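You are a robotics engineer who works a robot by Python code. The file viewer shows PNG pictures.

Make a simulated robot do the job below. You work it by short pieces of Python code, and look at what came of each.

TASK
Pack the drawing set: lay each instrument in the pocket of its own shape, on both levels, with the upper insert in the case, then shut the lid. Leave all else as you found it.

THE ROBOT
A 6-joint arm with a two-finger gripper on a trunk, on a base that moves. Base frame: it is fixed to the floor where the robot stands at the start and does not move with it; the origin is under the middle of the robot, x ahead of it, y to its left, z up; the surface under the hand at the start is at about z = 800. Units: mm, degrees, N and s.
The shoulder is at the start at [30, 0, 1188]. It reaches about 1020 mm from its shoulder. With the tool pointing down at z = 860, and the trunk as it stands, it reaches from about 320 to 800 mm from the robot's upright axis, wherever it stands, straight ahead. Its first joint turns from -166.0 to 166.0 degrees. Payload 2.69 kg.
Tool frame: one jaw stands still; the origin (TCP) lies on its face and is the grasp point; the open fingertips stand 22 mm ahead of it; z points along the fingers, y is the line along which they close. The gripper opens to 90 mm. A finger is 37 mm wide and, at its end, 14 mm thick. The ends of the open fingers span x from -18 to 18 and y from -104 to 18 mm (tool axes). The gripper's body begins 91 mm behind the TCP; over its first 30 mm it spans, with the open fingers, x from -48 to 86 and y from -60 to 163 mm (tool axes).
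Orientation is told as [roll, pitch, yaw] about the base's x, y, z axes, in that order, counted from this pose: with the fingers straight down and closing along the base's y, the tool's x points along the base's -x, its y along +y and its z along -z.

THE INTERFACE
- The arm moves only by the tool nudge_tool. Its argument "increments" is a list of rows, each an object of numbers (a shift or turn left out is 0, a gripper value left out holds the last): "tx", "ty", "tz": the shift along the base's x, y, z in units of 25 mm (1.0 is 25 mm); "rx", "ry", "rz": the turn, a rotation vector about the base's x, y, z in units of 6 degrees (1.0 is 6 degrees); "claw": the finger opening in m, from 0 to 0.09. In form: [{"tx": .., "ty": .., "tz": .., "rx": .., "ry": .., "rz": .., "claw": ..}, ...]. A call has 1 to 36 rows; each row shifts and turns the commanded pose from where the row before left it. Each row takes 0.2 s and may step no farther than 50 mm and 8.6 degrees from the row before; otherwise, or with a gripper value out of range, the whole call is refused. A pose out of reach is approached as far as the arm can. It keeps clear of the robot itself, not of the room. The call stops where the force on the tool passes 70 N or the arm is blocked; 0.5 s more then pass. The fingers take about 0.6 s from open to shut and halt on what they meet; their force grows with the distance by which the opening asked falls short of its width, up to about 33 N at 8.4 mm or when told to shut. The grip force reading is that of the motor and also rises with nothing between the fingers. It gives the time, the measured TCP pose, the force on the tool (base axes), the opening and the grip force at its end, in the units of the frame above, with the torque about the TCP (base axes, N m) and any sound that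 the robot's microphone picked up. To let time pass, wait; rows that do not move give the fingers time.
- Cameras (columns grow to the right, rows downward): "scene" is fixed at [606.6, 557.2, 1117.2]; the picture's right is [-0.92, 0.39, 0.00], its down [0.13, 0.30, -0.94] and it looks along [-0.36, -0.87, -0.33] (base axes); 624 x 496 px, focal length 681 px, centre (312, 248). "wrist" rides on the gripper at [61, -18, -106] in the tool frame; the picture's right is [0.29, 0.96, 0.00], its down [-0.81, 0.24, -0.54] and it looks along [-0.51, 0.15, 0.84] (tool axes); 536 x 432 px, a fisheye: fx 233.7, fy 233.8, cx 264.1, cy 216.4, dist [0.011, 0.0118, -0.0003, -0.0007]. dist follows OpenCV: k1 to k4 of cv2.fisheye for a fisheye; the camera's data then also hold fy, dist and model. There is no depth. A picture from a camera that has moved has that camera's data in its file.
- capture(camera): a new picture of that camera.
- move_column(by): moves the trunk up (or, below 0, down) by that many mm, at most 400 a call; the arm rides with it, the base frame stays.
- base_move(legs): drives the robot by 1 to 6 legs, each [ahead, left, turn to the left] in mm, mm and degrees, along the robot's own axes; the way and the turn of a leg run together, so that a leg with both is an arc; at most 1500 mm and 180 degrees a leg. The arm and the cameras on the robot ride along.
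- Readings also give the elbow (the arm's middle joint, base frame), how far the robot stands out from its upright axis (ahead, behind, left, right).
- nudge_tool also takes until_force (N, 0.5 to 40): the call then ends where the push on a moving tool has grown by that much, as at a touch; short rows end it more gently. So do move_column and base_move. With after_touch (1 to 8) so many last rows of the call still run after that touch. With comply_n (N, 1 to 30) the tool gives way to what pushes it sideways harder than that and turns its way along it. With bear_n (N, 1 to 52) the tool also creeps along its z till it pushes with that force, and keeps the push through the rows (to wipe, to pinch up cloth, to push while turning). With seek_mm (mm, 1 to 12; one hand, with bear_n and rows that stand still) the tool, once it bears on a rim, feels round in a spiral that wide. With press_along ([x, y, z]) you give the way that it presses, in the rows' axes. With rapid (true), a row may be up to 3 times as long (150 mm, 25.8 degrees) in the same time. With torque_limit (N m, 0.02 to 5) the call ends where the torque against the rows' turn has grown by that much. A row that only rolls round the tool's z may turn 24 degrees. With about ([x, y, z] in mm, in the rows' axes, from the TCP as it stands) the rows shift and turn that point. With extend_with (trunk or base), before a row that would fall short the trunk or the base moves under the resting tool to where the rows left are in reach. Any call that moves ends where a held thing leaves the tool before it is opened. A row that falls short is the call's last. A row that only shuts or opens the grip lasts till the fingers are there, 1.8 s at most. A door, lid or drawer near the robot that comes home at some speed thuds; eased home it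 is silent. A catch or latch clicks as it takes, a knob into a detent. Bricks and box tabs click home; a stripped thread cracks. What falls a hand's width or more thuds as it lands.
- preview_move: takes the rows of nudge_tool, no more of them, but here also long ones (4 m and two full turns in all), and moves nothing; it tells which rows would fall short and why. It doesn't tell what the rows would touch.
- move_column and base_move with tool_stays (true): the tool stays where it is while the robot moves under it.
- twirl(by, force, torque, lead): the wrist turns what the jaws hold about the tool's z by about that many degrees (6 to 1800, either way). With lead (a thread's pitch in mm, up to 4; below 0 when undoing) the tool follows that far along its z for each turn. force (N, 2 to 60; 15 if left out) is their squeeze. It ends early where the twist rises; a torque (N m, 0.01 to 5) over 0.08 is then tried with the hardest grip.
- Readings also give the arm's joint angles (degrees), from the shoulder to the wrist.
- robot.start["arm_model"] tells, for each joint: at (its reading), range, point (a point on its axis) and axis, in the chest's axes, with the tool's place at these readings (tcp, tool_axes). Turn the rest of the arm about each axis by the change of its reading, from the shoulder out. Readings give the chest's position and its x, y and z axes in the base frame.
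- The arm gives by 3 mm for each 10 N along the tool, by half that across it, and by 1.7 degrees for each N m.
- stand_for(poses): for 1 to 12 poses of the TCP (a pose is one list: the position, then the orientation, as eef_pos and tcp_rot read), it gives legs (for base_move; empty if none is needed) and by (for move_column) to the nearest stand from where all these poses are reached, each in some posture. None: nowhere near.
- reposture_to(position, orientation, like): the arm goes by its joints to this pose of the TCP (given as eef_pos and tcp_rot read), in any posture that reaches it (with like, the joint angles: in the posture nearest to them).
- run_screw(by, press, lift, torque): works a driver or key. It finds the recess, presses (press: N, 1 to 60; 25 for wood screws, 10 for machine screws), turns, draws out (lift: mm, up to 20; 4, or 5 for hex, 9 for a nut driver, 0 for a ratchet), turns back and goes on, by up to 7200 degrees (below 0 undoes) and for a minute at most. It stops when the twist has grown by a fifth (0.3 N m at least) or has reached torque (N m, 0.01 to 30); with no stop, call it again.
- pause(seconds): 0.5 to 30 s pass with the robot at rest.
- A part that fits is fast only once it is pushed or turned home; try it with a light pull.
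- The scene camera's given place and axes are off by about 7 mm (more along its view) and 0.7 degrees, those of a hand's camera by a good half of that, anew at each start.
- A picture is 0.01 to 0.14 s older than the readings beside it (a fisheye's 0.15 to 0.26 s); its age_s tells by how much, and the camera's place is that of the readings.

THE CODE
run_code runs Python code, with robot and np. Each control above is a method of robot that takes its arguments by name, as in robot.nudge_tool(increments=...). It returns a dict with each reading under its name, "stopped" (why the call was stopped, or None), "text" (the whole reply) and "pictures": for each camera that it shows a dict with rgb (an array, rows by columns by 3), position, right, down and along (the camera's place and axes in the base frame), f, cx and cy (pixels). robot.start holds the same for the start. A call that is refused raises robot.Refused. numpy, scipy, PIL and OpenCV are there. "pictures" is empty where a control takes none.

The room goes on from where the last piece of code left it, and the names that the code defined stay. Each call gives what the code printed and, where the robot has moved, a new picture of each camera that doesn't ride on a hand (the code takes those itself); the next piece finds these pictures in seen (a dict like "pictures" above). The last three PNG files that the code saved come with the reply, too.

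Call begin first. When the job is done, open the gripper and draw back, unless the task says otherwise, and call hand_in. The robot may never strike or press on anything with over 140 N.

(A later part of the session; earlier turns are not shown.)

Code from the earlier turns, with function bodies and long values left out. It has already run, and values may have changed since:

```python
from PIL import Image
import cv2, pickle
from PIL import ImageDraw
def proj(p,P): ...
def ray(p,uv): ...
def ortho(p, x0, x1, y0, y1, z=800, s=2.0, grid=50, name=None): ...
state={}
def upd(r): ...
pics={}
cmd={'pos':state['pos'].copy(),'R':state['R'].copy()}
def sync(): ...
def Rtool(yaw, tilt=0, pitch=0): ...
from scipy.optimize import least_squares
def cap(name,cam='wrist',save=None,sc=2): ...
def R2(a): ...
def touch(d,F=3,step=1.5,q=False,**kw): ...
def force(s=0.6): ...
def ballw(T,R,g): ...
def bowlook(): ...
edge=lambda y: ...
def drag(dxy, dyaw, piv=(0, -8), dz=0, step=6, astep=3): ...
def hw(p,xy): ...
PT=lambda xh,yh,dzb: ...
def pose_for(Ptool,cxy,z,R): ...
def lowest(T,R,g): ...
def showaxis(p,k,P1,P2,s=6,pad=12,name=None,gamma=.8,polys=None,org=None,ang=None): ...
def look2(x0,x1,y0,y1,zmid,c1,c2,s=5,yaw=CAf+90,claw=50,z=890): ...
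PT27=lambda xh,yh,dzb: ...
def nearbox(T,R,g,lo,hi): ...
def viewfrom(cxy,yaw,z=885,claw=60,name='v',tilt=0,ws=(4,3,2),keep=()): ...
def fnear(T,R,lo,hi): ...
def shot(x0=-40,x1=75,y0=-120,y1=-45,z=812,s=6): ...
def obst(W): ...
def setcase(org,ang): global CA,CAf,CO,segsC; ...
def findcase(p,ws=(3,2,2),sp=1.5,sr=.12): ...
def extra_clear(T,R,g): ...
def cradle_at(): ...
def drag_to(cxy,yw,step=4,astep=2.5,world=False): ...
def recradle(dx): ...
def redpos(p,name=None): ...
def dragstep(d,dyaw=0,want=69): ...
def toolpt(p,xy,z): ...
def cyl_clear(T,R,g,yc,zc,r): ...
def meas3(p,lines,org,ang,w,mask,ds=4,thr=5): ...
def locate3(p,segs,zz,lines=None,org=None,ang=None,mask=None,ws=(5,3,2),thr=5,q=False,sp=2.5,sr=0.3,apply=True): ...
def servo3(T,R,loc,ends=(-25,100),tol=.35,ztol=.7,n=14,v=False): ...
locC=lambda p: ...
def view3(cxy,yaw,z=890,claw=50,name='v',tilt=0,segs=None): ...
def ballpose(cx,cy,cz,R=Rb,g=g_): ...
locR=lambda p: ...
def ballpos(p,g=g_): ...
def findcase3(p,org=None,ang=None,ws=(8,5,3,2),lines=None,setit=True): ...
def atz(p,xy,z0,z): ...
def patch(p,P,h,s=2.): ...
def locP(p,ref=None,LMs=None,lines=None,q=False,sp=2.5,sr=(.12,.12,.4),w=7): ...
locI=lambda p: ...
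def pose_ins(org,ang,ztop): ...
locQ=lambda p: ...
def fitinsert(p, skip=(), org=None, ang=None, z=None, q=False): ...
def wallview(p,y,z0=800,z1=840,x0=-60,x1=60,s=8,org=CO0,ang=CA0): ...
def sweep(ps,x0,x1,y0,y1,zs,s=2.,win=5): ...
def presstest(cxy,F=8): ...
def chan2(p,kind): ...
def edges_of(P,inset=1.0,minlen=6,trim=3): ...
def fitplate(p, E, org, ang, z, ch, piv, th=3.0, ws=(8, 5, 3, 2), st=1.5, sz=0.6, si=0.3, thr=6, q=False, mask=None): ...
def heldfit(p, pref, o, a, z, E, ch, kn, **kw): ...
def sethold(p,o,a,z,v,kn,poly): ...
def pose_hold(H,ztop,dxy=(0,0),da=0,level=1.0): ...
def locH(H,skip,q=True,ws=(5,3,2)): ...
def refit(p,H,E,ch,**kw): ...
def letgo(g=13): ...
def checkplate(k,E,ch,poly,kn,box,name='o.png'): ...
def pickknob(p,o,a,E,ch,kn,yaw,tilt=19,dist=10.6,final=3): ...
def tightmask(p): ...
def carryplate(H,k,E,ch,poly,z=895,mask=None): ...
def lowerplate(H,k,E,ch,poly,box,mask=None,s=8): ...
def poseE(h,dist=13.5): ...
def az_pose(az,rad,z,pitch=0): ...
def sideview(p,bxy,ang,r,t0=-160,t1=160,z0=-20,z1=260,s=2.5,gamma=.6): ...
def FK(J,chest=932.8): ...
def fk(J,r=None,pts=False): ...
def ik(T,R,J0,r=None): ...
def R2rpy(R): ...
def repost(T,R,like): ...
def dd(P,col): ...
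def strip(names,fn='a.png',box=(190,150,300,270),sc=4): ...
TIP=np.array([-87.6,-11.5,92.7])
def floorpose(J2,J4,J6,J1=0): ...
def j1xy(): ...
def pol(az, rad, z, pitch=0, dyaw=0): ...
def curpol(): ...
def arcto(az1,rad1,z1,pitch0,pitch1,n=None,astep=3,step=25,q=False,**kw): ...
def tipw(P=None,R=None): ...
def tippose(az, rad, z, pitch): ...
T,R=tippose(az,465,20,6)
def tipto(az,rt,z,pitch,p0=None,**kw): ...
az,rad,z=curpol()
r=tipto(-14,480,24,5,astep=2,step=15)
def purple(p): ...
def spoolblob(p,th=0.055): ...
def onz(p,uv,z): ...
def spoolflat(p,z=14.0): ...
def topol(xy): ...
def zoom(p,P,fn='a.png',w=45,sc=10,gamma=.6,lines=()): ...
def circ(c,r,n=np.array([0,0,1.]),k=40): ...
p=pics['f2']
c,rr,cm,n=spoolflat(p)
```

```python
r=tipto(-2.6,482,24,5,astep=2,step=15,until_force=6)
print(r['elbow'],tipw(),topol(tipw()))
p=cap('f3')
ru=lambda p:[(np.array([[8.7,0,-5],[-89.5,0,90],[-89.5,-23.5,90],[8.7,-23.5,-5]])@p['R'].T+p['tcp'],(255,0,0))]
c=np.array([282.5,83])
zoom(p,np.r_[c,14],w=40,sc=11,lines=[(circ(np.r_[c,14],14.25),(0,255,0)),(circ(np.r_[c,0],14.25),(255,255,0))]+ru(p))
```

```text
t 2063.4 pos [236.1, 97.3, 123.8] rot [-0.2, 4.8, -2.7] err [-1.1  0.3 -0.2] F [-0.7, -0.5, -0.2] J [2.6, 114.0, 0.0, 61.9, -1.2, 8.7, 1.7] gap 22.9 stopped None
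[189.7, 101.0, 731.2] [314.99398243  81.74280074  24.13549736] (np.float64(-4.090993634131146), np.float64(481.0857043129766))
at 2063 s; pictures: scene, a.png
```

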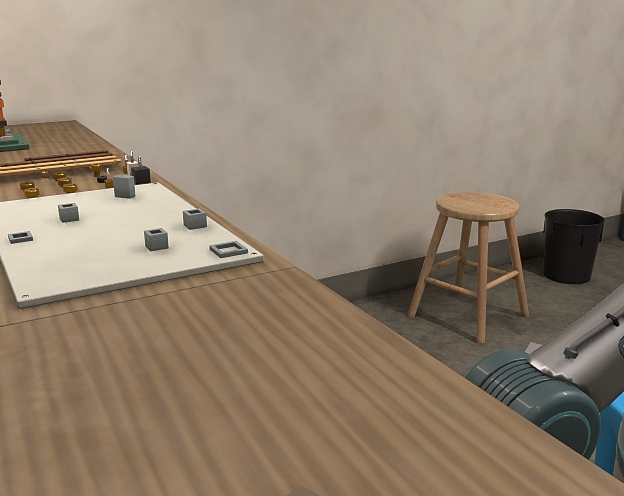

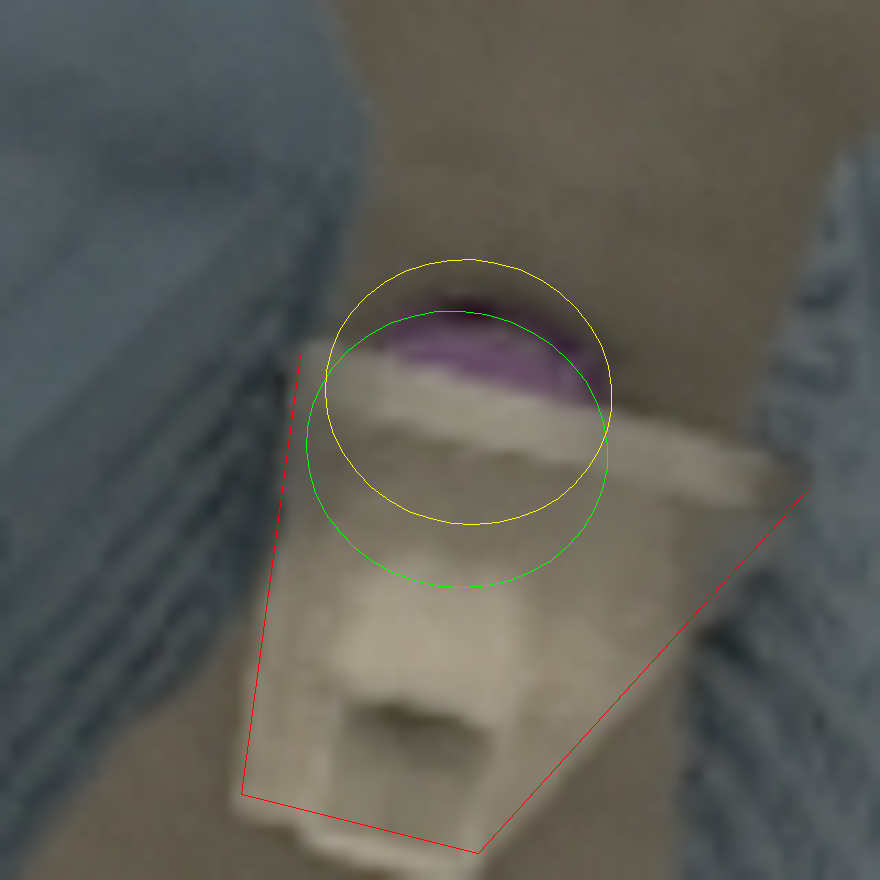

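```python
r=tipto(-2.55,484,5,5,step=4); print(tipw())
p=cap('f4')
r=upd(robot.base_move(legs=[[-70,4,0]])); sync(); print(r['eef_pos'],r['robot x, y, heading'],r['stopped'],r['ft_force'],tipw())
p2=cap('f5')
I1=zoom(p,tipw(p['tcp'],p['R'])+[-20,0,0],w=40,sc=8,fn=None); I2=zoom(p2,tipw()+[-20,0,0],w=40,sc=8,fn=None)
def hcat(ims,fn='a.png'):
    W=Image.new('RGB',(sum(i.width for i in ims),max(i.height for i in ims))); x=0
    for i in ims: W.paste(i,(x,0)); x+=i.width
    W.save(fn)
hcat([I1,I2])
```

```text
t 2064.8 pos [239.6, 99.8, 104.5] rot [-0.2, 4.9, -2.6] err [ 0.1  1.7 -0.5] F [-0.2, -0.3, -1.1] J [2.5, 117.5, 0.0, 55.8, -0.7, 11.4, 1.4] gap 22.9 stopped None
[318.34712546  84.38841661   4.69682705]
[168.4, 102.4, 104.9] [-267.0, 116.8, 0.5] None [0.4, 0.6, -0.2] [246.95768619  87.18253294   4.91790842]
at 2066 s; pictures: scene, a.png
```

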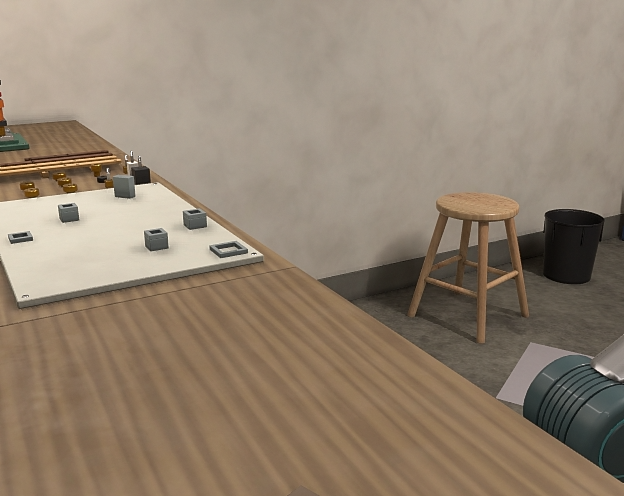

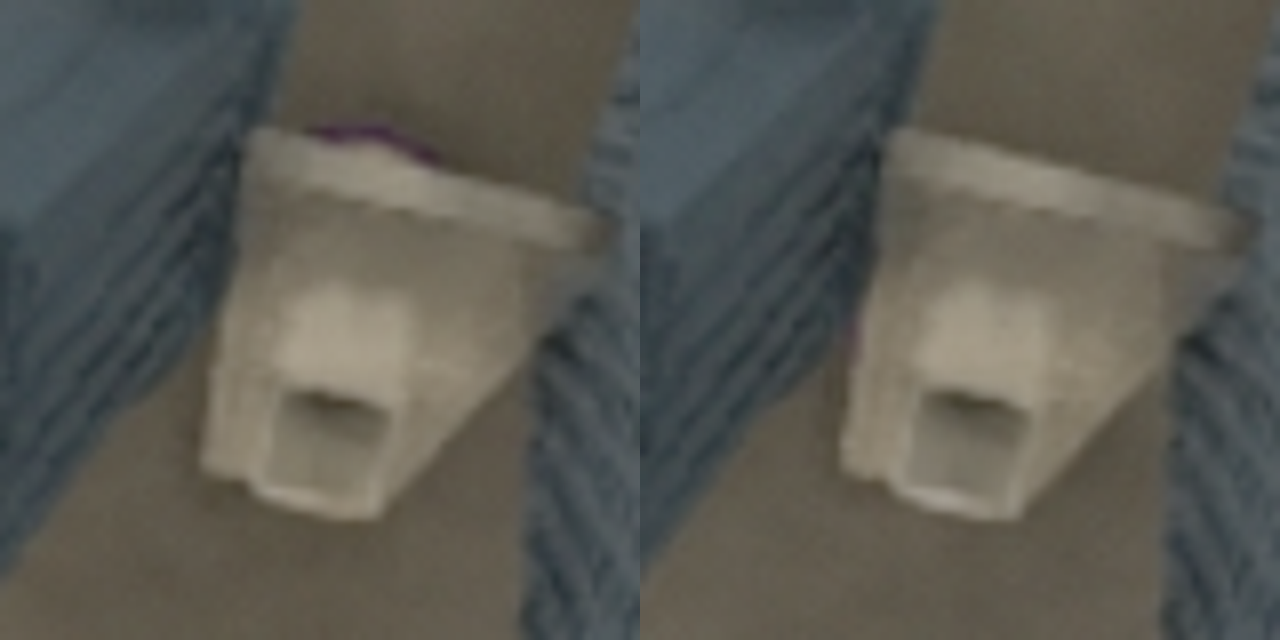

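```python
r=upd(robot.base_move(legs=[[-50,2,0]])); sync(); print(r['eef_pos'],r['robot x, y, heading'],r['stopped'])
az,_,_=curpol()
tipto(az,430,5,6,step=8)
tipto(az,436,8,6,step=8)
tipto(az,440,26,6,step=10)
tipto(az,385,26,9,step=15)
p=cap('f6')
c,rr,cm,n=spoolflat(p); print(c,rr,cm,n,topol(c))
zoom(p,np.r_[c,14],w=30,sc=14,lines=[(circ(np.r_[c,14],14.25),(0,255,0)),(circ(np.r_[c,0],14.25),(255,255,0))])
```

```text
[117.4, 103.2, 105.8] [-319.0, 122.0, 0.5] None
t 2069.3 pos [65.0, 107.8, 105.1] rot [-0.1, 6.1, -2.1] err [-0.6  2.4 -1.2] F [0.7, 0.1, -0.5] J [2.4, 116.3, 0.0, 65.1, -1.1, 4.6, 1.4] gap 22.9 stopped None
t 2069.9 pos [72.0, 106.8, 107.9] rot [-0.1, 6.1, -2.1] err [ 0.3  1.7 -1.4] F [0.1, -0.1, -0.4] J [2.5, 115.9, 0.0, 64.7, -0.9, 5.3, 1.1] gap 22.9 stopped None
t 2070.9 pos [75.0, 107.6, 127.4] rot [-0.1, 6.1, -2.1] err [-0.7  2.6  0.1] F [-0.1, 0.0, -0.3] J [2.4, 112.6, 0.0, 69.3, -1.2, 4.0, 1.5] gap 22.9 stopped None
t 2072.1 pos [26.0, 107.5, 130.6] rot [0.0, 9.0, -2.4] err [-0.2  0.5 -0.7] F [0.3, 0.9, -0.2] J [2.8, 112.3, 0.0, 75.4, 0.9, 1.1, -0.7] gap 22.9 stopped None
[121.27143097  91.02922058] 15.312470436096191 [122.46047983  91.37353682] 391 (np.float64(-4.095545232938213), np.float64(408.9455794006103))
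at 2072 s; pictures: scene, a.png
```

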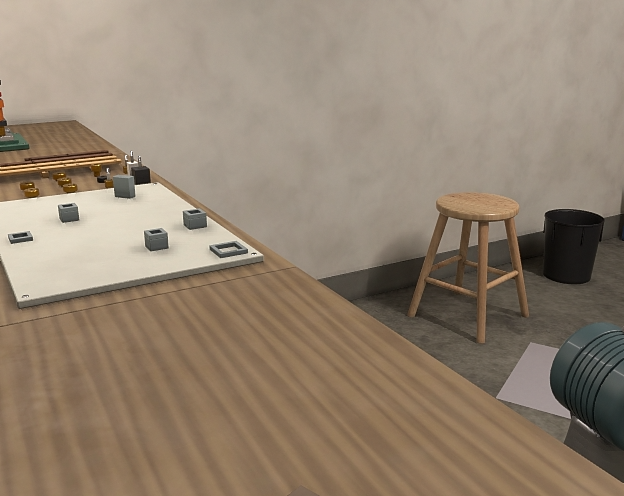

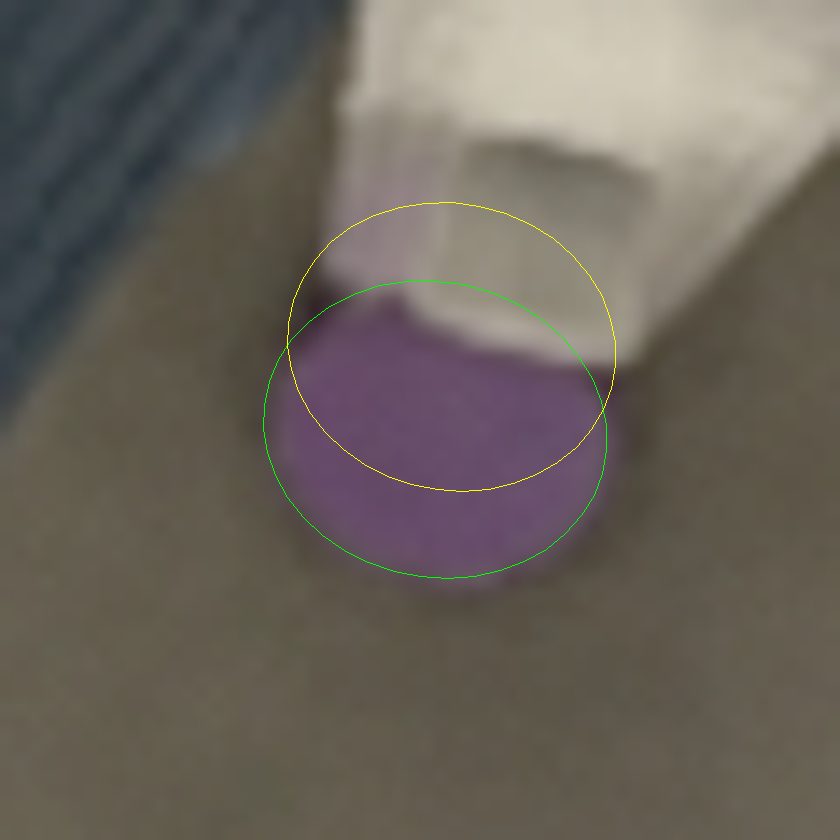

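```python
ortho(pics['f0'],-1000,900,-1900,400,z=0,s=0.5,grid=100,name='a.png')
print([k for k in pics.keys()][-60:])
```

```text
['j_disc', 'i_bow', 'j_bow', 'q6', 'i_blue', 'j_blue', 'L1', 'q0', 'i_ext', 'j_ext', 'n1', 'p1b', 'p1c', 'i_nib', 'j_nib', 'ig', 'il', 'if', 'i_lead', 'j_lead', 'v', 'v2', 'E1', 's1', 'p2b', 'w0', 's0', 'w1', 'p5', 'p6', 'L0', 'L2', 'p6b', 't1', 't2', 'u0', 'i0', 'u1', 'F0', 'F1', 'F2', 'F3', 'F4', 'B0', 'B1', 'B2', 'B3', 'rg1', 'sc', 'rg2', 'rg3', 'rg4', 'rg5', 'sw0', 'sw1', 'sw2', 'sw3', 'f0', 'f5', 'f6']
at 2072 s; pictures: a.png
```

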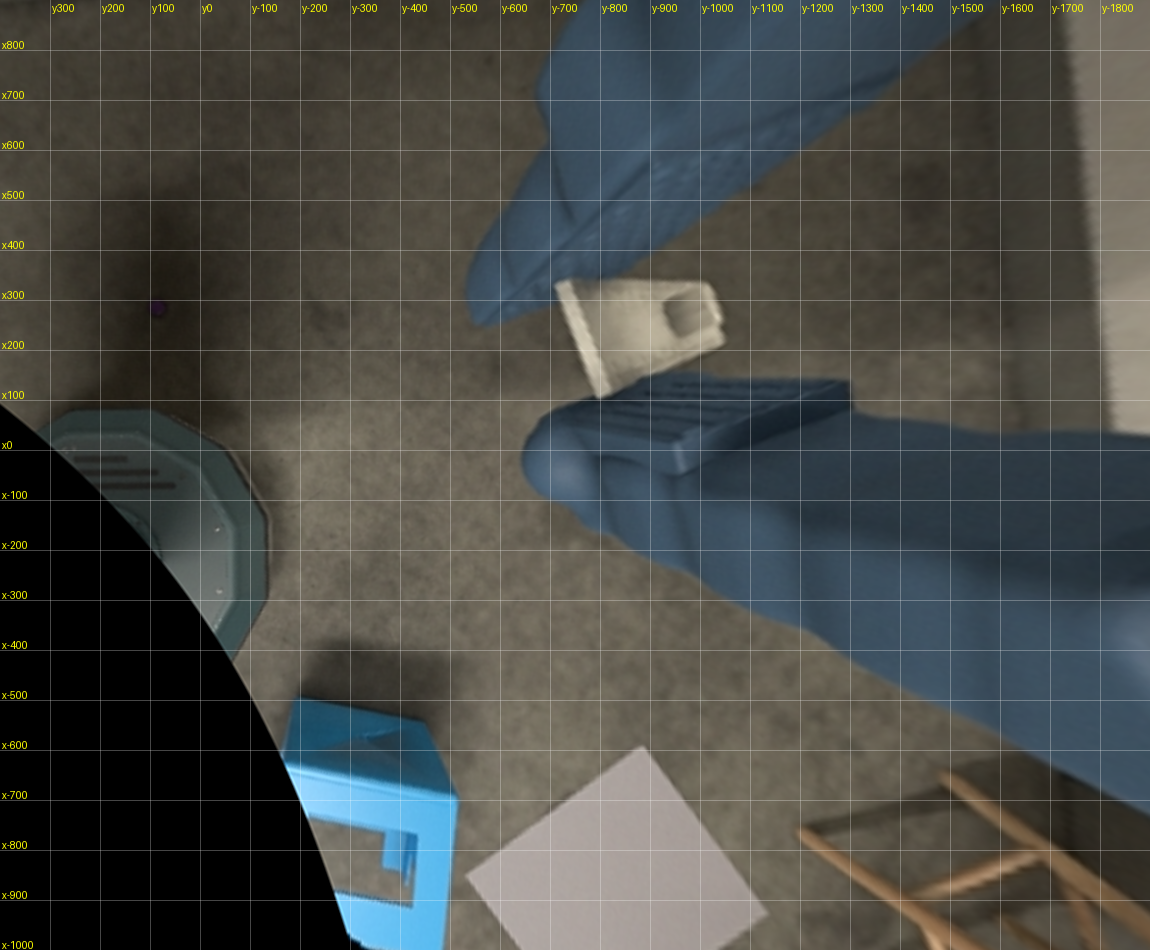

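```python
ims=[]
for n in ['B0','B1','B2','B3']:
    print(n,np.round(pics[n]['position']),np.round(pics[n]['along'],2))
    ortho(pics[n],-1500,400,-700,1300,z=0,s=0.3,grid=200,name='t.png'); ims.append(Image.open('t.png').copy())
hcat(ims[:2],'a.png'); hcat(ims[2:],'b.png')
```

```text
B0 [ -54. -214.  307.] [-0.01  0.54 -0.84]
B1 [ -50. -172.  233.] [-0.15  0.52 -0.84]
B2 [  -5. -327.  348.] [-0.15  0.52 -0.84]
B3 [ -62. -124.  224.] [-0.15  0.52 -0.84]
at 2072 s; pictures: t.png, a.png, b.png
```

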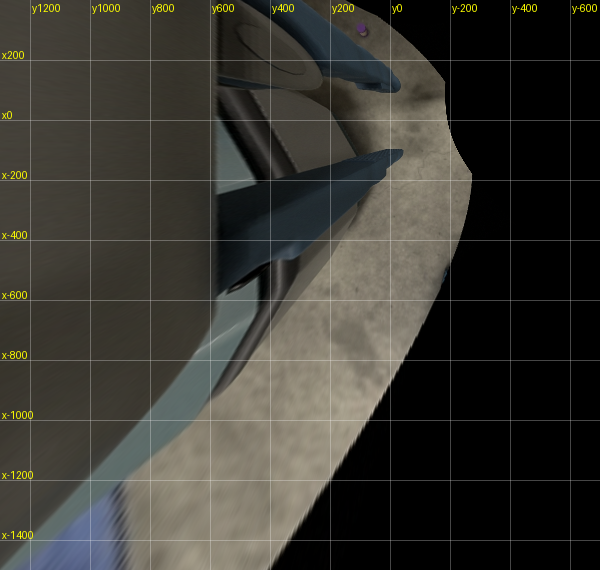

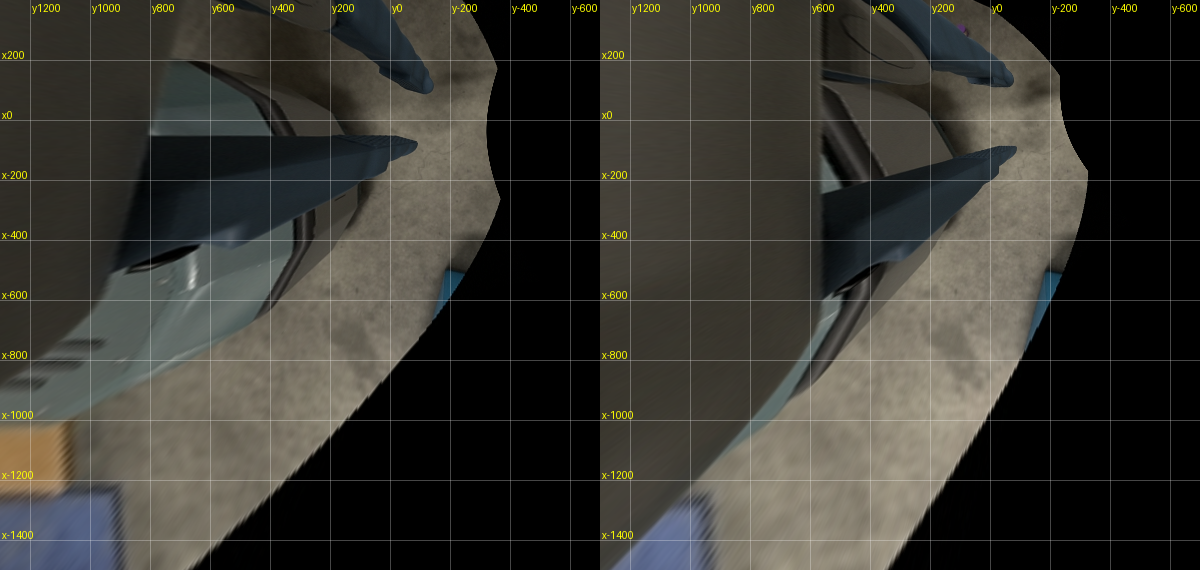

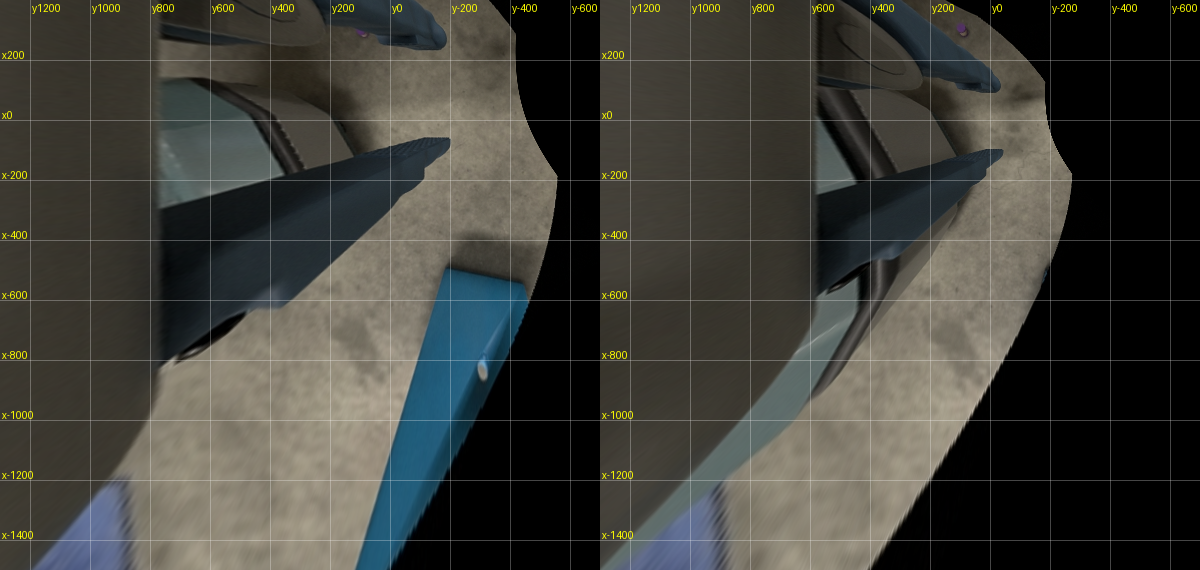

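```python
def baseto(x,y,h=None,**kw):
    b=state['r']['robot x, y, heading']; d=R2(-b[2])@(np.array([x,y])-np.array(b[:2]))
    legs=[[float(d[0]),float(d[1]),0]]
    if h is not None: legs.append([0,0,float(h-b[2])])
    r=upd(robot.base_move(legs=legs,**kw)); sync(); print('base',r['robot x, y, heading'],'tcp',r['eef_pos'],r['tcp_rot'],r['stopped']); return r
def az_for(c,off=11.5):
    a,rr=topol(c); return a+np.degrees(np.arcsin(off/rr)),np.sqrt(rr**2-off**2)
SP=np.array([121.8,92.2])
az,_,_=curpol()
tipto(az,420,30,7,step=15)
baseto(-330,180)
az,rr=az_for(SP); print(az,rr)
tipto(az,rr+30,26,6,step=15)
tipto(az,rr+30,5,6,step=5)
u=np.array([np.cos(np.radians(az)),np.sin(np.radians(az))]); b=np.array(state['r']['robot x, y, heading'][:2])
baseto(*(b-225*u))
az,_,_=curpol()
tipto(az,rr+36,9,6,step=8)
tipto(az,rr+40,26,6,step=10)
tipto(az,rr-25,26,8,step=15)
p=cap('f7')
c,r_,cm,n=spoolflat(p); print(c,r_,cm,n,topol(c))
zoom(p,np.r_[c,14],w=30,sc=14,lines=[(circ(np.r_[c,14],14.25),(0,255,0)),(circ(np.r_[c,0],14.25),(255,255,0))])
```

```text
t 2073.6 pos [57.6, 107.4, 130.7] rot [-0.1, 7.2, -2.4] err [ 0.2  1.7 -2. ] F [-0.9, -0.5, 0.3] J [2.4, 112.1, 0.0, 72.1, -2.4, 2.9, 3.0] gap 22.9 stopped None
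base [-328.1, 179.0, 0.5] tcp [45.9, 166.3, 130.1] [0.1, 6.9, -2.6] None
-10.421047066876616 429.001952597523
t 2076.4 pos [79.0, 110.0, 127.7] rot [-0.1, 5.7, -10.2] err [ 1.8 -2.1  0.4] F [-0.4, 0.3, -0.2] J [10.5, 112.9, 0.0, 65.8, -1.1, 6.9, 1.2] gap 22.9 stopped None
t 2077.7 pos [77.3, 108.6, 108.0] rot [-0.1, 5.7, -10.2] err [ 0.1 -3.1  1.7] F [1.0, 0.6, 0.1] J [10.7, 116.4, 0.0, 60.6, -0.8, 8.7, 0.8] gap 22.9 stopped None
base [-547.1, 218.4, 0.2] tcp [-142.7, 149.6, 107.3] [-0.2, 6.1, -10.7] None
t 2080.0 pos [-136.6, 149.0, 111.2] rot [-0.2, 6.0, -10.7] err [0.9 0.4 0.9] F [-0.1, -0.1, 0.1] J [10.7, 116.0, 0.0, 60.1, -0.6, 9.7, 0.6] gap 22.9 stopped None
t 2080.9 pos [-132.8, 146.0, 127.6] rot [-0.2, 6.0, -10.7] err [ 0.6 -1.8  0.3] F [0.0, -0.1, -0.1] J [10.8, 113.2, 0.0, 63.9, -0.7, 8.7, 0.6] gap 22.9 stopped None
t 2082.3 pos [-193.1, 158.3, 130.1] rot [0.0, 7.8, -10.5] err [ 0.5 -0.9  0.1] F [0.0, -0.9, -0.1] J [11.0, 112.2, 0.0, 73.6, 4.5, 1.8, -4.9] gap 22.9 stopped None
[-92.10022736 126.18482971] 16.090360641479492 [-91.59682898 125.96439976] 420 (np.float64(-12.575823550139122), np.float64(436.38726051576737))
at 2082 s; pictures: scene, a.png
```

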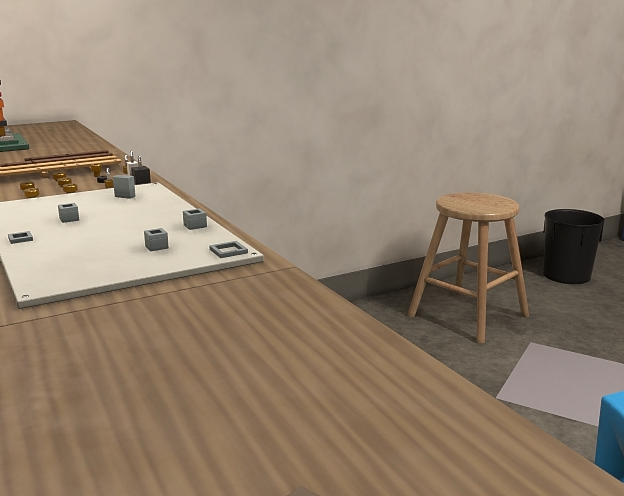

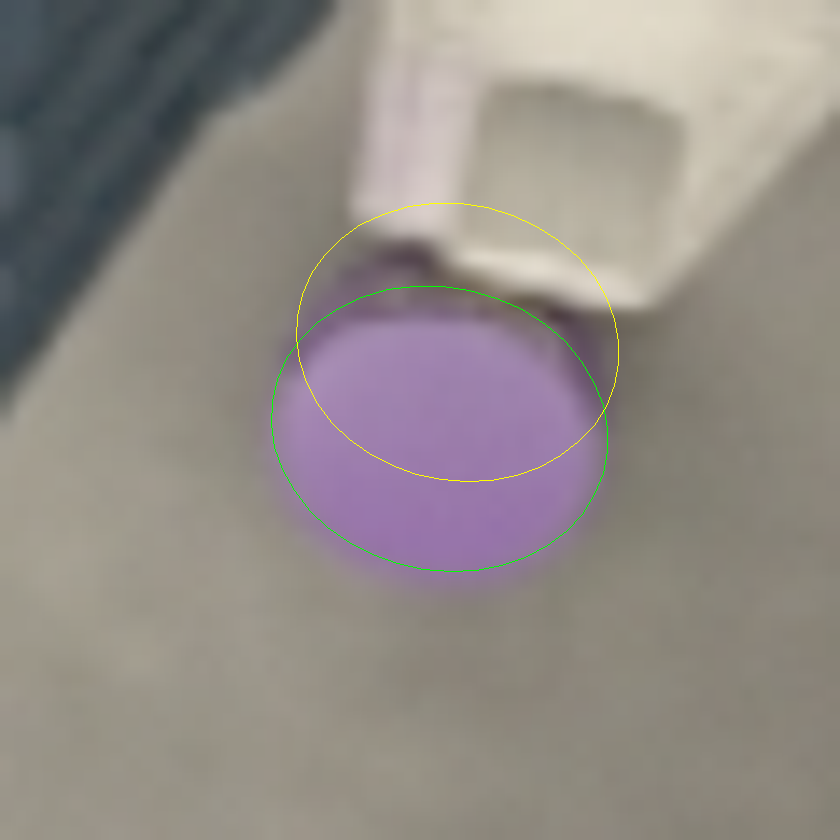

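```python
SP=np.array([-90.0,126.0])
tipto(0,440,45,7,step=15)
baseto(-500,600,-83.5)
u=np.array([np.cos(np.radians(-83.5)),np.sin(np.radians(-83.5))]); v=np.array([-u[1],u[0]])
baseto(*(SP-(480+27.7)*u+11.5*v))
az,rr=az_for(SP); print(az,rr,curpol())
tipto(az,rr-50,20,5,step=15)
p=cap('f8')
c,r_,cm,n=spoolflat(p); print(c,r_,cm,n,topol(c))
zoom(p,np.r_[c,14],w=25,sc=16,lines=[(circ(np.r_[c,14],14.25),(0,255,0)),(circ(np.r_[c,0],14.25),(255,255,0))])
```

```text
t 2084.5 pos [-154.8, 220.1, 148.1] rot [0.1, 6.9, 0.0] err [-1.1 -1.1  0.4] F [0.4, 0.4, -0.6] J [0.2, 109.3, 0.0, 73.5, 2.7, 4.0, -2.9] gap 22.9 stopped None
base [-502.3, 598.2, -83.9] tcp [-461.3, 207.2, 147.5] [-0.1, 6.7, -84.1] None
base [-137.2, 634.2, -83.8] tcp [-97.1, 241.0, 148.0] [-0.2, 6.7, -84.1] None
-83.67643816882818 478.2624153211483 (np.float64(-84.60562640825813), np.float64(363.2278530878636), np.float64(148.0))
t 2093.7 pos [-92.1, 255.1, 121.5] rot [0.0, 5.2, -83.5] err [ 0.7 -0.6  1.5] F [-0.8, 0.6, -0.5] J [-0.8, 113.6, 0.0, 70.2, 3.6, 1.3, -3.2] gap 22.9 stopped None
[-85.40458679 130.81982422] 17.565170288085938 [-85.73640301 130.91960247] 444 (np.float64(-84.24832819211986), np.float64(472.8141841174368))
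at 2094 s; pictures: scene, a.png
```

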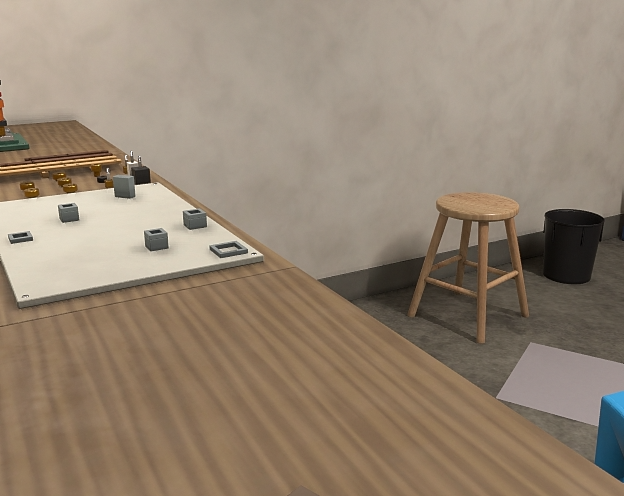

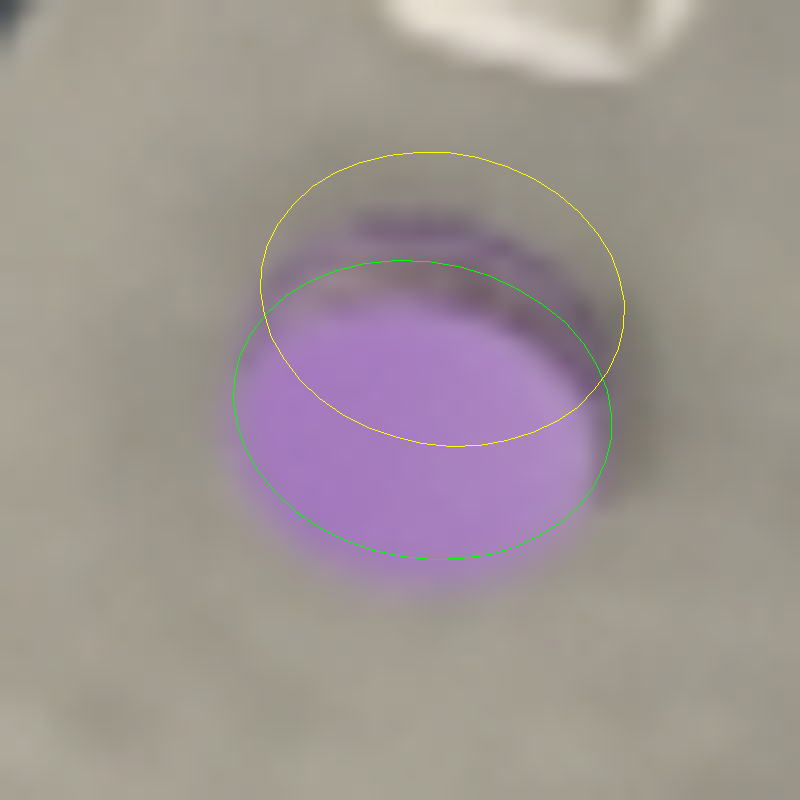

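```python
import math,time
def sim2d(traj,x0,th0,mu_f=0.6,mu_r=0.6,H=12.,D=28.5,T=1.0,dt=0.001,wall=None,t_r=3.0,rec=False,y0=None):
    # disc: rectangle D (local x) by H (local y); ruler: traj(t)->(tipx,tipz of bottom corner, slope rad)
    I=(D/2)**2/4+H*H/12; g=9810.
    C=[(-D/2,-H/2),(D/2,-H/2),(D/2,H/2),(-D/2,H/2)]
    th=th0; c,s=math.cos(th),math.sin(th)
    x=x0; y=-min(a*s+b*c for a,b in C) if y0 is None else y0; vx=vy=w=0.; out=[]
    for k in range(int(T/dt)):
        t=k*dt; px,pz,sl=traj(t); qx,qz,s2=traj(t+dt); rvx,rvz,rw=(qx-px)/dt,(qz-pz)/dt,-(s2-sl)/dt
        dx,dz=math.cos(sl),-math.sin(sl); nx,nz=math.sin(sl),math.cos(sl)
        c,s=math.cos(th),math.sin(th); K=[]
        P=[(x+a*c-b*s,y+a*s+b*c) for a,b in C]
        for (ax,az) in P:
            if az<1: K.append([ax,az,0.,1.,az,0.,0.,mu_f])
            if wall is not None and wall-ax<1: K.append([ax,az,-1.,0.,wall-ax,0.,0.,mu_f])
            l=(ax-px)*dx+(az-pz)*dz; h=(ax-px)*nx+(az-pz)*nz
            ux,uz=rvx-rw*(az-pz),rvz+rw*(ax-px)
            if -120<l<1 and -1<h<t_r+1:
                if l<=0 and h-t_r>l: K.append([ax,az,nx,nz,h-t_r,ux,uz,mu_r])
                elif 0<=h<=t_r: K.append([ax,az,dx,dz,l,ux,uz,mu_r])
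        for hh in (t_r,0):
            ex,ez=px+hh*nx,pz+hh*nz; a=(ex-x)*c+(ez-y)*s; b=-(ex-x)*s+(ez-y)*c
            da,db=abs(a)-D/2,abs(b)-H/2; ux,uz=rvx-rw*(ez-pz),rvz+rw*(ex-px)
            if da<1 and db<1 and min(da,db)<0:
                if da>db: sg=-math.copysign(1,a); K.append([ex,ez,sg*c,sg*s,da,ux,uz,mu_r])
                else: sg=-math.copysign(1,b); K.append([ex,ez,-sg*s,sg*c,db,ux,uz,mu_r])
        vy-=g*dt; L=[[0.,0.] for _ in K]
        for it in range(12):
            for kk,ll in zip(K,L):
                ax,az,mx,mz,gap,ux,uz,mu=kk; rx,rz=ax-x,az-y
                jn=rx*mz-rz*mx; vn=(vx-ux)*mx+(vy-uz)*mz+w*jn
                tgt=-gap/dt if gap>0 else -0.1*gap/dt
                dl=max(0,ll[0]+(tgt-vn)/(1+jn*jn/I))-ll[0]; ll[0]+=dl; vx+=dl*mx; vy+=dl*mz; w+=dl*jn/I
                tx,tz=-mz,mx; jt=rx*tz-rz*tx; vt=(vx-ux)*tx+(vy-uz)*tz+w*jt
                dl=min(max(ll[1]-vt/(1+jt*jt/I),-mu*ll[0]),mu*ll[0])-ll[1]; ll[1]+=dl; vx+=dl*tx; vy+=dl*tz; w+=dl*jt/I
        x+=vx*dt; y+=vy*dt; th+=w*dt
        if rec: out.append((t,x,y,th,px,pz,sl))
    l=(x-px)*dx+(y-pz)*dz; h=(x-px)*nx+(y-pz)*nz-t_r
    res=dict(x=x,y=y,th=math.degrees(th),l=l,h=h,rel=(math.degrees(th+sl)+90)%180-90)
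    return (res,np.array(out)) if rec else res
def follow(rows,tau=0.06,order=2,T=1.5,dt=0.001):
    # rows: absolute aims at the end of each 0.2 s row (first = start)
    rows=np.array(rows,float); ts=np.arange(0,T+0.01,dt); tk=np.floor(ts/0.1+1e-9)*0.1+0.1
    A=np.stack([np.interp(tk,np.arange(len(rows))*0.2,rows[:,j]) for j in range(rows.shape[1])],-1)
    from scipy.signal import lfilter
    a=math.exp(-dt/tau); Y=A-rows[0]
    for o in range(order): Y=lfilter([1-a],[1,-a],Y,axis=0)
    return Y+rows[0]
def mk(Y,dt=0.001):
    Yl=Y.tolist(); return lambda t: Yl[min(int(round(t/dt)),len(Yl)-1)]
t0=time.time()
for c_ in (0.3,2,4):
    for v in (100,150,200,250,300,400,500,700):
        ts=np.arange(0,1.0,0.001); vv=np.where(ts<0.12,v,v*np.exp(-(ts-0.12)/0.15)); X=np.cumsum(vv)*0.001
        Y=np.stack([X,np.full_like(X,c_),np.full_like(X,np.radians(48))],-1)
        o=[]
        for mf,mr in ((0.4,0.4),(0.6,0.6),(1.0,0.6),(1,1)):
            r=sim2d(mk(Y),12,-np.pi/2,mf,mr,T=0.6); o.append('%4.0f l%5.1f h%4.1f'%(r['rel'],r['l'],r['h']))
        print(c_,v,' | '.join(o))
print(time.time()-t0)
```

```text
0.3 100  -42 l -4.9 h12.5 |  -42 l -4.9 h12.5 |  -42 l -4.8 h12.5 |  -42 l -4.9 h12.5
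0.3 150  -42 l -4.9 h12.5 |  -42 l -4.9 h12.5 |  -43 l -4.8 h12.8 |  -42 l -4.8 h12.5
0.3 200  -42 l -4.9 h12.5 |  -42 l -4.9 h12.5 |  -45 l -4.7 h13.1 |  -43 l -4.8 h12.7
0.3 250   -0 l-11.1 h 6.0 |   -0 l-11.1 h 6.0 |   -0 l-11.1 h 6.0 |   -0 l-11.1 h 6.0
0.3 300   -0 l-11.1 h 6.0 |   -0 l-11.1 h 6.0 |   -0 l-11.1 h 6.0 |   -0 l-11.1 h 6.0
0.3 400    0 l-11.1 h 6.0 |   -0 l-11.1 h 6.0 |   -0 l-11.1 h 6.0 |   -0 l-11.1 h 6.0
0.3 500    0 l-11.1 h 6.0 |   -0 l-11.1 h 6.0 |  -49 l -4.2 h14.1 |  -44 l -4.7 h13.0
0.3 700   48 l  6.8 h13.1 |   48 l  6.8 h13.1 |  -52 l -3.9 h14.8 |  -45 l -4.6 h13.2
2 100  -42 l -3.6 h11.3 |  -42 l -3.6 h11.3 |  -42 l -3.6 h11.4 |  -42 l -3.6 h11.3
2 150  -42 l -3.6 h11.3 |  -42 l -3.6 h11.3 |  -44 l -3.5 h11.7 |  -42 l -3.6 h11.3
2 200  -42 l -3.6 h11.3 |  -42 l -3.6 h11.3 |  -45 l -3.4 h12.0 |  -43 l -3.5 h11.5
2 250   48 l  8.1 h11.9 |  -55 l -2.5 h14.0 |  -47 l -3.3 h12.4 |  -43 l -3.5 h11.6
2 300   -0 l -8.8 h 6.0 |   -0 l -8.8 h 6.0 |  -51 l -3.0 h13.1 |  -44 l -3.5 h11.7
2 400   -0 l -8.8 h 6.0 |   -0 l -8.8 h 6.0 |  -52 l -2.9 h13.3 |  -44 l -3.5 h11.7
2 500    0 l -8.8 h 6.0 |  -60 l -1.8 h15.0 |  -53 l -2.7 h13.6 |  -44 l -3.5 h11.8
2 700   48 l  8.1 h11.9 |   48 l  8.1 h11.9 |  -57 l -2.2 h14.4 |  -45 l -3.4 h11.9
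4 100  -42 l -2.1 h10.0 |  -42 l -2.1 h10.0 |  -42 l -2.1 h10.0 |  -42 l -2.1 h10.0
4 150  -42 l -2.1 h10.0 |  -44 l -2.0 h10.4 |  -44 l -2.1 h10.3 |  -42 l -2.1 h10.0
4 200  -42 l -2.1 h10.0 |  -46 l -2.0 h10.7 |  -46 l -2.0 h10.7 |  -42 l -2.1 h10.0
4 250  -42 l -2.1 h10.0 |  -49 l -1.8 h11.3 |  -48 l -1.9 h11.1 |  -43 l -2.1 h10.1
4 300   48 l  9.5 h10.6 |  -58 l -0.9 h12.9 |  -50 l -1.7 h11.5 |  -43 l -2.1 h10.1
4 400   -0 l -6.2 h 6.0 |  -63 l -0.3 h13.8 |  -56 l -1.2 h12.6 |  -43 l -2.1 h10.2
4 500   -0 l -6.2 h 6.0 |  -67 l  0.4 h14.6 |  -57 l -1.1 h12.7 |  -43 l -2.1 h10.2
4 700   48 l  9.6 h10.6 |   48 l  9.6 h10.6 |  -60 l -0.8 h13.2 |  -44 l -2.0 h10.3
5.379996061325073
at 2094 s; pictures: none, as the robot has not moved
```

```python
HS=12.0
def spoolfit(p,c0=None,z=HS):
    # circle of the top face from its far half's colour edge
    if c0 is None: c0=spoolflat(p,z)[2]
    f=purple(p); f=f.astype(np.float32); a0=np.arctan2(*(np.array(c0)-np.array(p['position'][:2]))[::-1]); c=np.array(c0,float)
    for it in range(3):
        E=[]; rs=np.arange(4,24,0.25)
        for a in a0+np.radians(np.arange(-100,101,8)):
            W=np.c_[c+rs[:,None]*[np.cos(a),np.sin(a)],np.full(len(rs),z)]; uv=proj(p,W).astype(np.float32)
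            g=cv2.remap(f,uv[None,:,0],uv[None,:,1],cv2.INTER_LINEAR)[0]; hi=g[:16].mean(); lo=g[-10:].mean()
            if hi-lo<0.04: continue
            k=np.nonzero(g<(hi+lo)/2)[0]
            if len(k) and k[0]>0: E.append(W[k[0],:2])
        E=np.array(E); so=least_squares(lambda x:np.r_[np.linalg.norm(E-x[:2],axis=1)-x[2],(x[2]-14.4)*2],np.r_[c,14.4],loss='soft_l1',f_scale=.4); c=so.x[:2]
    return c,so.x[2],np.abs(so.fun[:-1]).mean()
def rel(c,P=None,R=None):
    # place of c from the ruler's tip: ahead, left
    R=state['R'] if R is None else R; t=tipw(P,R); l=R[:2,1]/np.linalg.norm(R[:2,1]); f=np.array([l[1],-l[0]]); d=np.array(c[:2])-t[:2]
    return np.array([d@f,d@l])
def showflat(p,c,fn='a.png',w=25,sc=14):
    return zoom(p,np.r_[c,HS],w=w,sc=sc,fn=fn,gamma=.8,lines=[(circ(np.r_[c,HS],14.25),(0,255,0)),(circ(np.r_[c,0],14.25),(255,255,0))])
c,r_,e=spoolfit(pics['f8']); print(c,r_,e,rel(c)); I1=showflat(pics['f8'],c,None)
SP=c
# stand for a push along -90
u=np.array([0,-1.]); v=np.array([1.,0])
tipto(-83.8,430,25,5,step=15)
b=state['r']['robot x, y, heading']; r=upd(robot.base_move(legs=[[0,0,-90-b[2]]])); sync()
baseto(*(SP-(470+27.7)*u+10*v))
p=cap('f9'); c,r_,e=spoolfit(p); print(c,r_,e,rel(c),topol(c),curpol()); I2=showflat(p,c,None); hcat([I1,I2]); SP=c
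```

```text
[-84.76138689 126.21620471] 14.229377580297534 0.1668508198675653 [50.04823311  4.20137961]
t 2094.2 pos [-95.0, 252.1, 125.4] rot [0.1, 5.2, -83.7] err [-0.1 -0.4  0.4] F [0.2, -1.0, 0.6] J [-0.3, 113.0, 0.0, 70.8, 3.2, 1.3, -3.2] gap 22.9 stopped None
base [-70.6, 624.1, -90.2] tcp [-70.1, 242.5, 125.7] [0.1, 5.2, -89.8] None
[-86.66271216 124.84527938] 14.184703665474247 0.10367503643335489 [38.76105325 -5.62898102] (np.float64(-91.97401237458563), np.float64(470.64530339025725)) (np.float64(-89.9430195882759), np.float64(352.71145441965916), np.float64(125.7))
at 2096 s; pictures: scene, a.png
```

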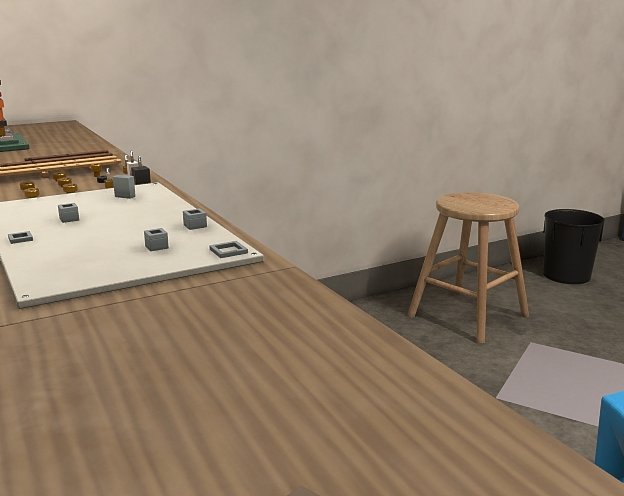

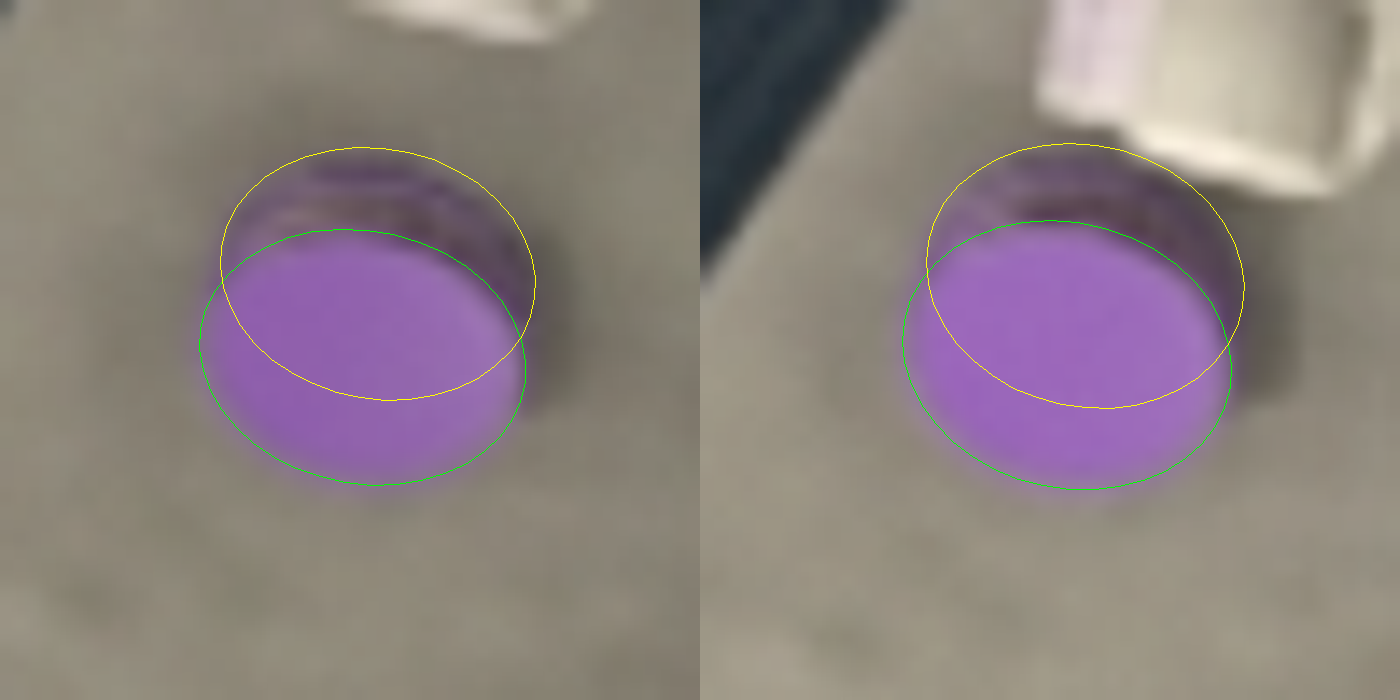

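```python
def fwd(R=None):
    R=cmd['R'] if R is None else R; l=R[:2,1]/np.linalg.norm(R[:2,1]); return np.array([l[1],-l[0]]),l
def look(name='fl',c0=None):
    p=cap(name); c,r_,e=spoolfit(p,c0); return p,c,r_,e
def pushleg(dist,lat=0):
    f,l=fwd(state['R']); b=state['r']['robot x, y, heading']; d=R2(-b[2])@(f*dist+l*lat); t0=state['r']['t']
    r=upd(robot.base_move(legs=[[float(d[0]),float(d[1]),0]])); sync()
    print('leg',dist,'dt',round(r['t']-t0,2),r['robot x, y, heading'],r['stopped'],'tip',tipw().round(1)); return r
az,rr=az_for(SP); print(az,rr)
tipto(az,rr-30,15,5,step=10); tipto(az,rr-22,4,5,step=5)
p,c,r_,e=look(); print(c,r_,e,rel(c),tipw()); I1=showflat(p,c,None)
pushleg(200)
p,c,r_,e=look(); print(c,r_,e,rel(c)); I2=showflat(p,c,None); hcat([I1,I2])
```

```text
-90.57387719191703 470.5047838261661
t 2097.1 pos [-75.2, 232.6, 113.6] rot [-0.2, 5.0, -90.6] err [-1.1 -1.3 -1.4] F [0.0, 0.1, -0.9] J [0.2, 114.7, 0.0, 66.9, -1.1, 3.3, 1.4] gap 22.9 stopped None
t 2098.6 pos [-74.7, 224.0, 103.1] rot [-0.2, 5.1, -90.6] err [-0.6 -1.8 -0.9] F [0.3, 0.1, -0.8] J [0.2, 116.8, 0.0, 62.3, -0.8, 5.8, 1.0] gap 22.9 stopped None
[-85.58262426 123.88973507] 14.090740128005836 0.16660584201641593 [21.20303809  1.98323962] [-87.35030682 145.11183114   3.02039892]
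leg 200 dt 1.6 [-72.1, 430.5, -89.9] None tip [-88.  -47.2   4.4]
[-85.08018929 -64.05350506] 14.244194825731492 0.1089926115310881 [16.78559457  3.08545962]
at 2100 s; pictures: scene, a.png
```

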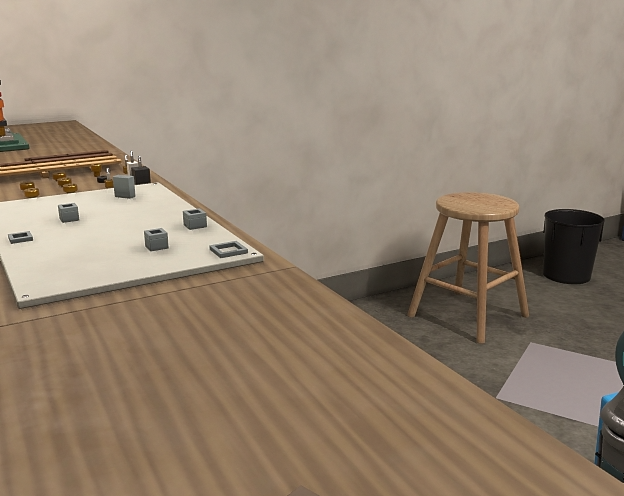

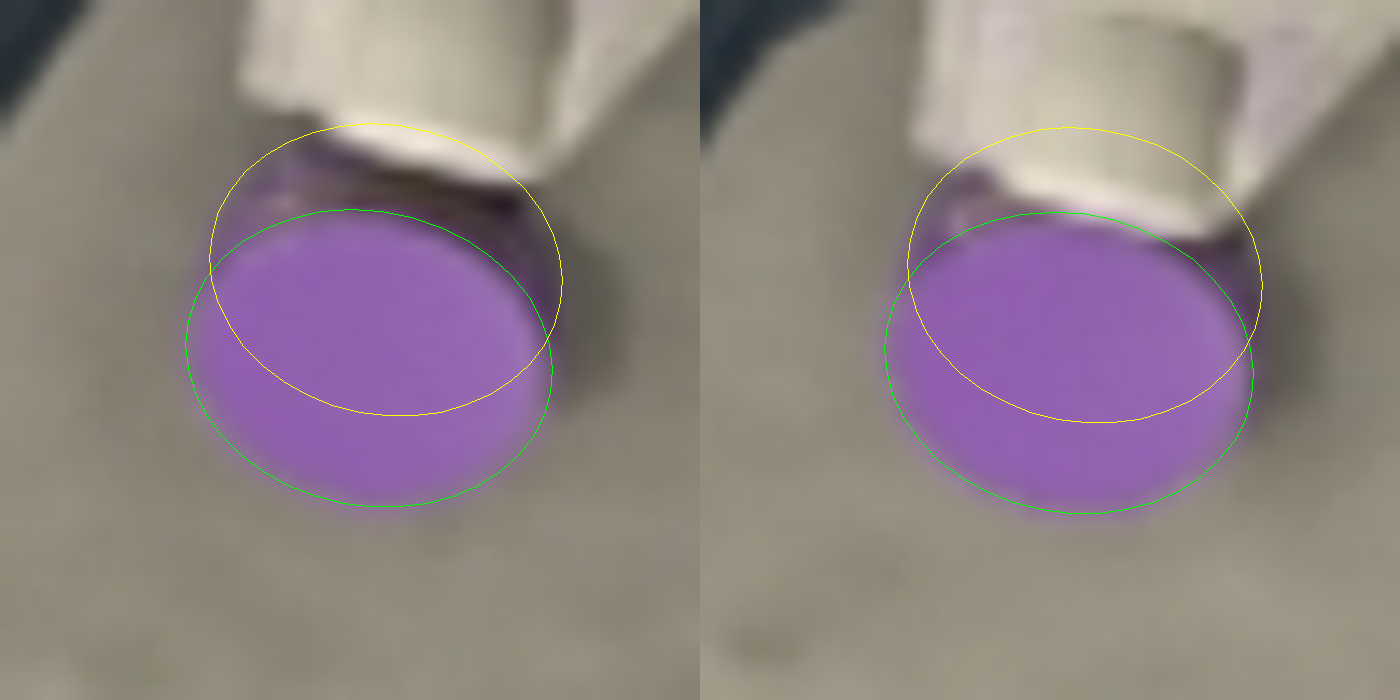

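```python
def recentre(c,tol=2.0,z=4,pitch=5):
    a=rel(c)
    if abs(a[1])<tol: return
    az,rr=az_for(c); az0,_,_=curpol(); rt=az_for(tipw())[1]
    tipto(az0,rr-22,z,pitch,step=5,q=True); tipto(az+np.degrees(0/450),rr-22,z,pitch,step=5,q=True)
ims=[]
for dist in (400,500):
    recentre(c); pushleg(dist)
    p,c,r_,e=look(); print(c,r_,e,rel(c)); ims.append(showflat(p,c,None,sc=10))
    if abs(rel(c)[1])>10 or rel(c)[0]>25 or rel(c)[0]<10: break
hcat(ims); Image.fromarray(p['rgb']).resize((1072,864),Image.BICUBIC).save('b.png')
```

```text
leg 400 dt 2.6 [-77.8, 41.0, -91.1] None tip [ -94.6 -431.5    3.3]
[ -95.02428057 -446.83868052] 14.285183917932066 0.0676674304141433 [15.34411754 -0.11989569]
leg 500 dt 2.9 [-79.6, -465.6, -90.6] None tip [ -98.9 -934.1    3.6]
[ -99.17976099 -949.56229603] 14.318355208409605 0.09545871481021426 [15.45046183 -0.07438227]
at 2107 s; pictures: scene, a.png, b.png
```

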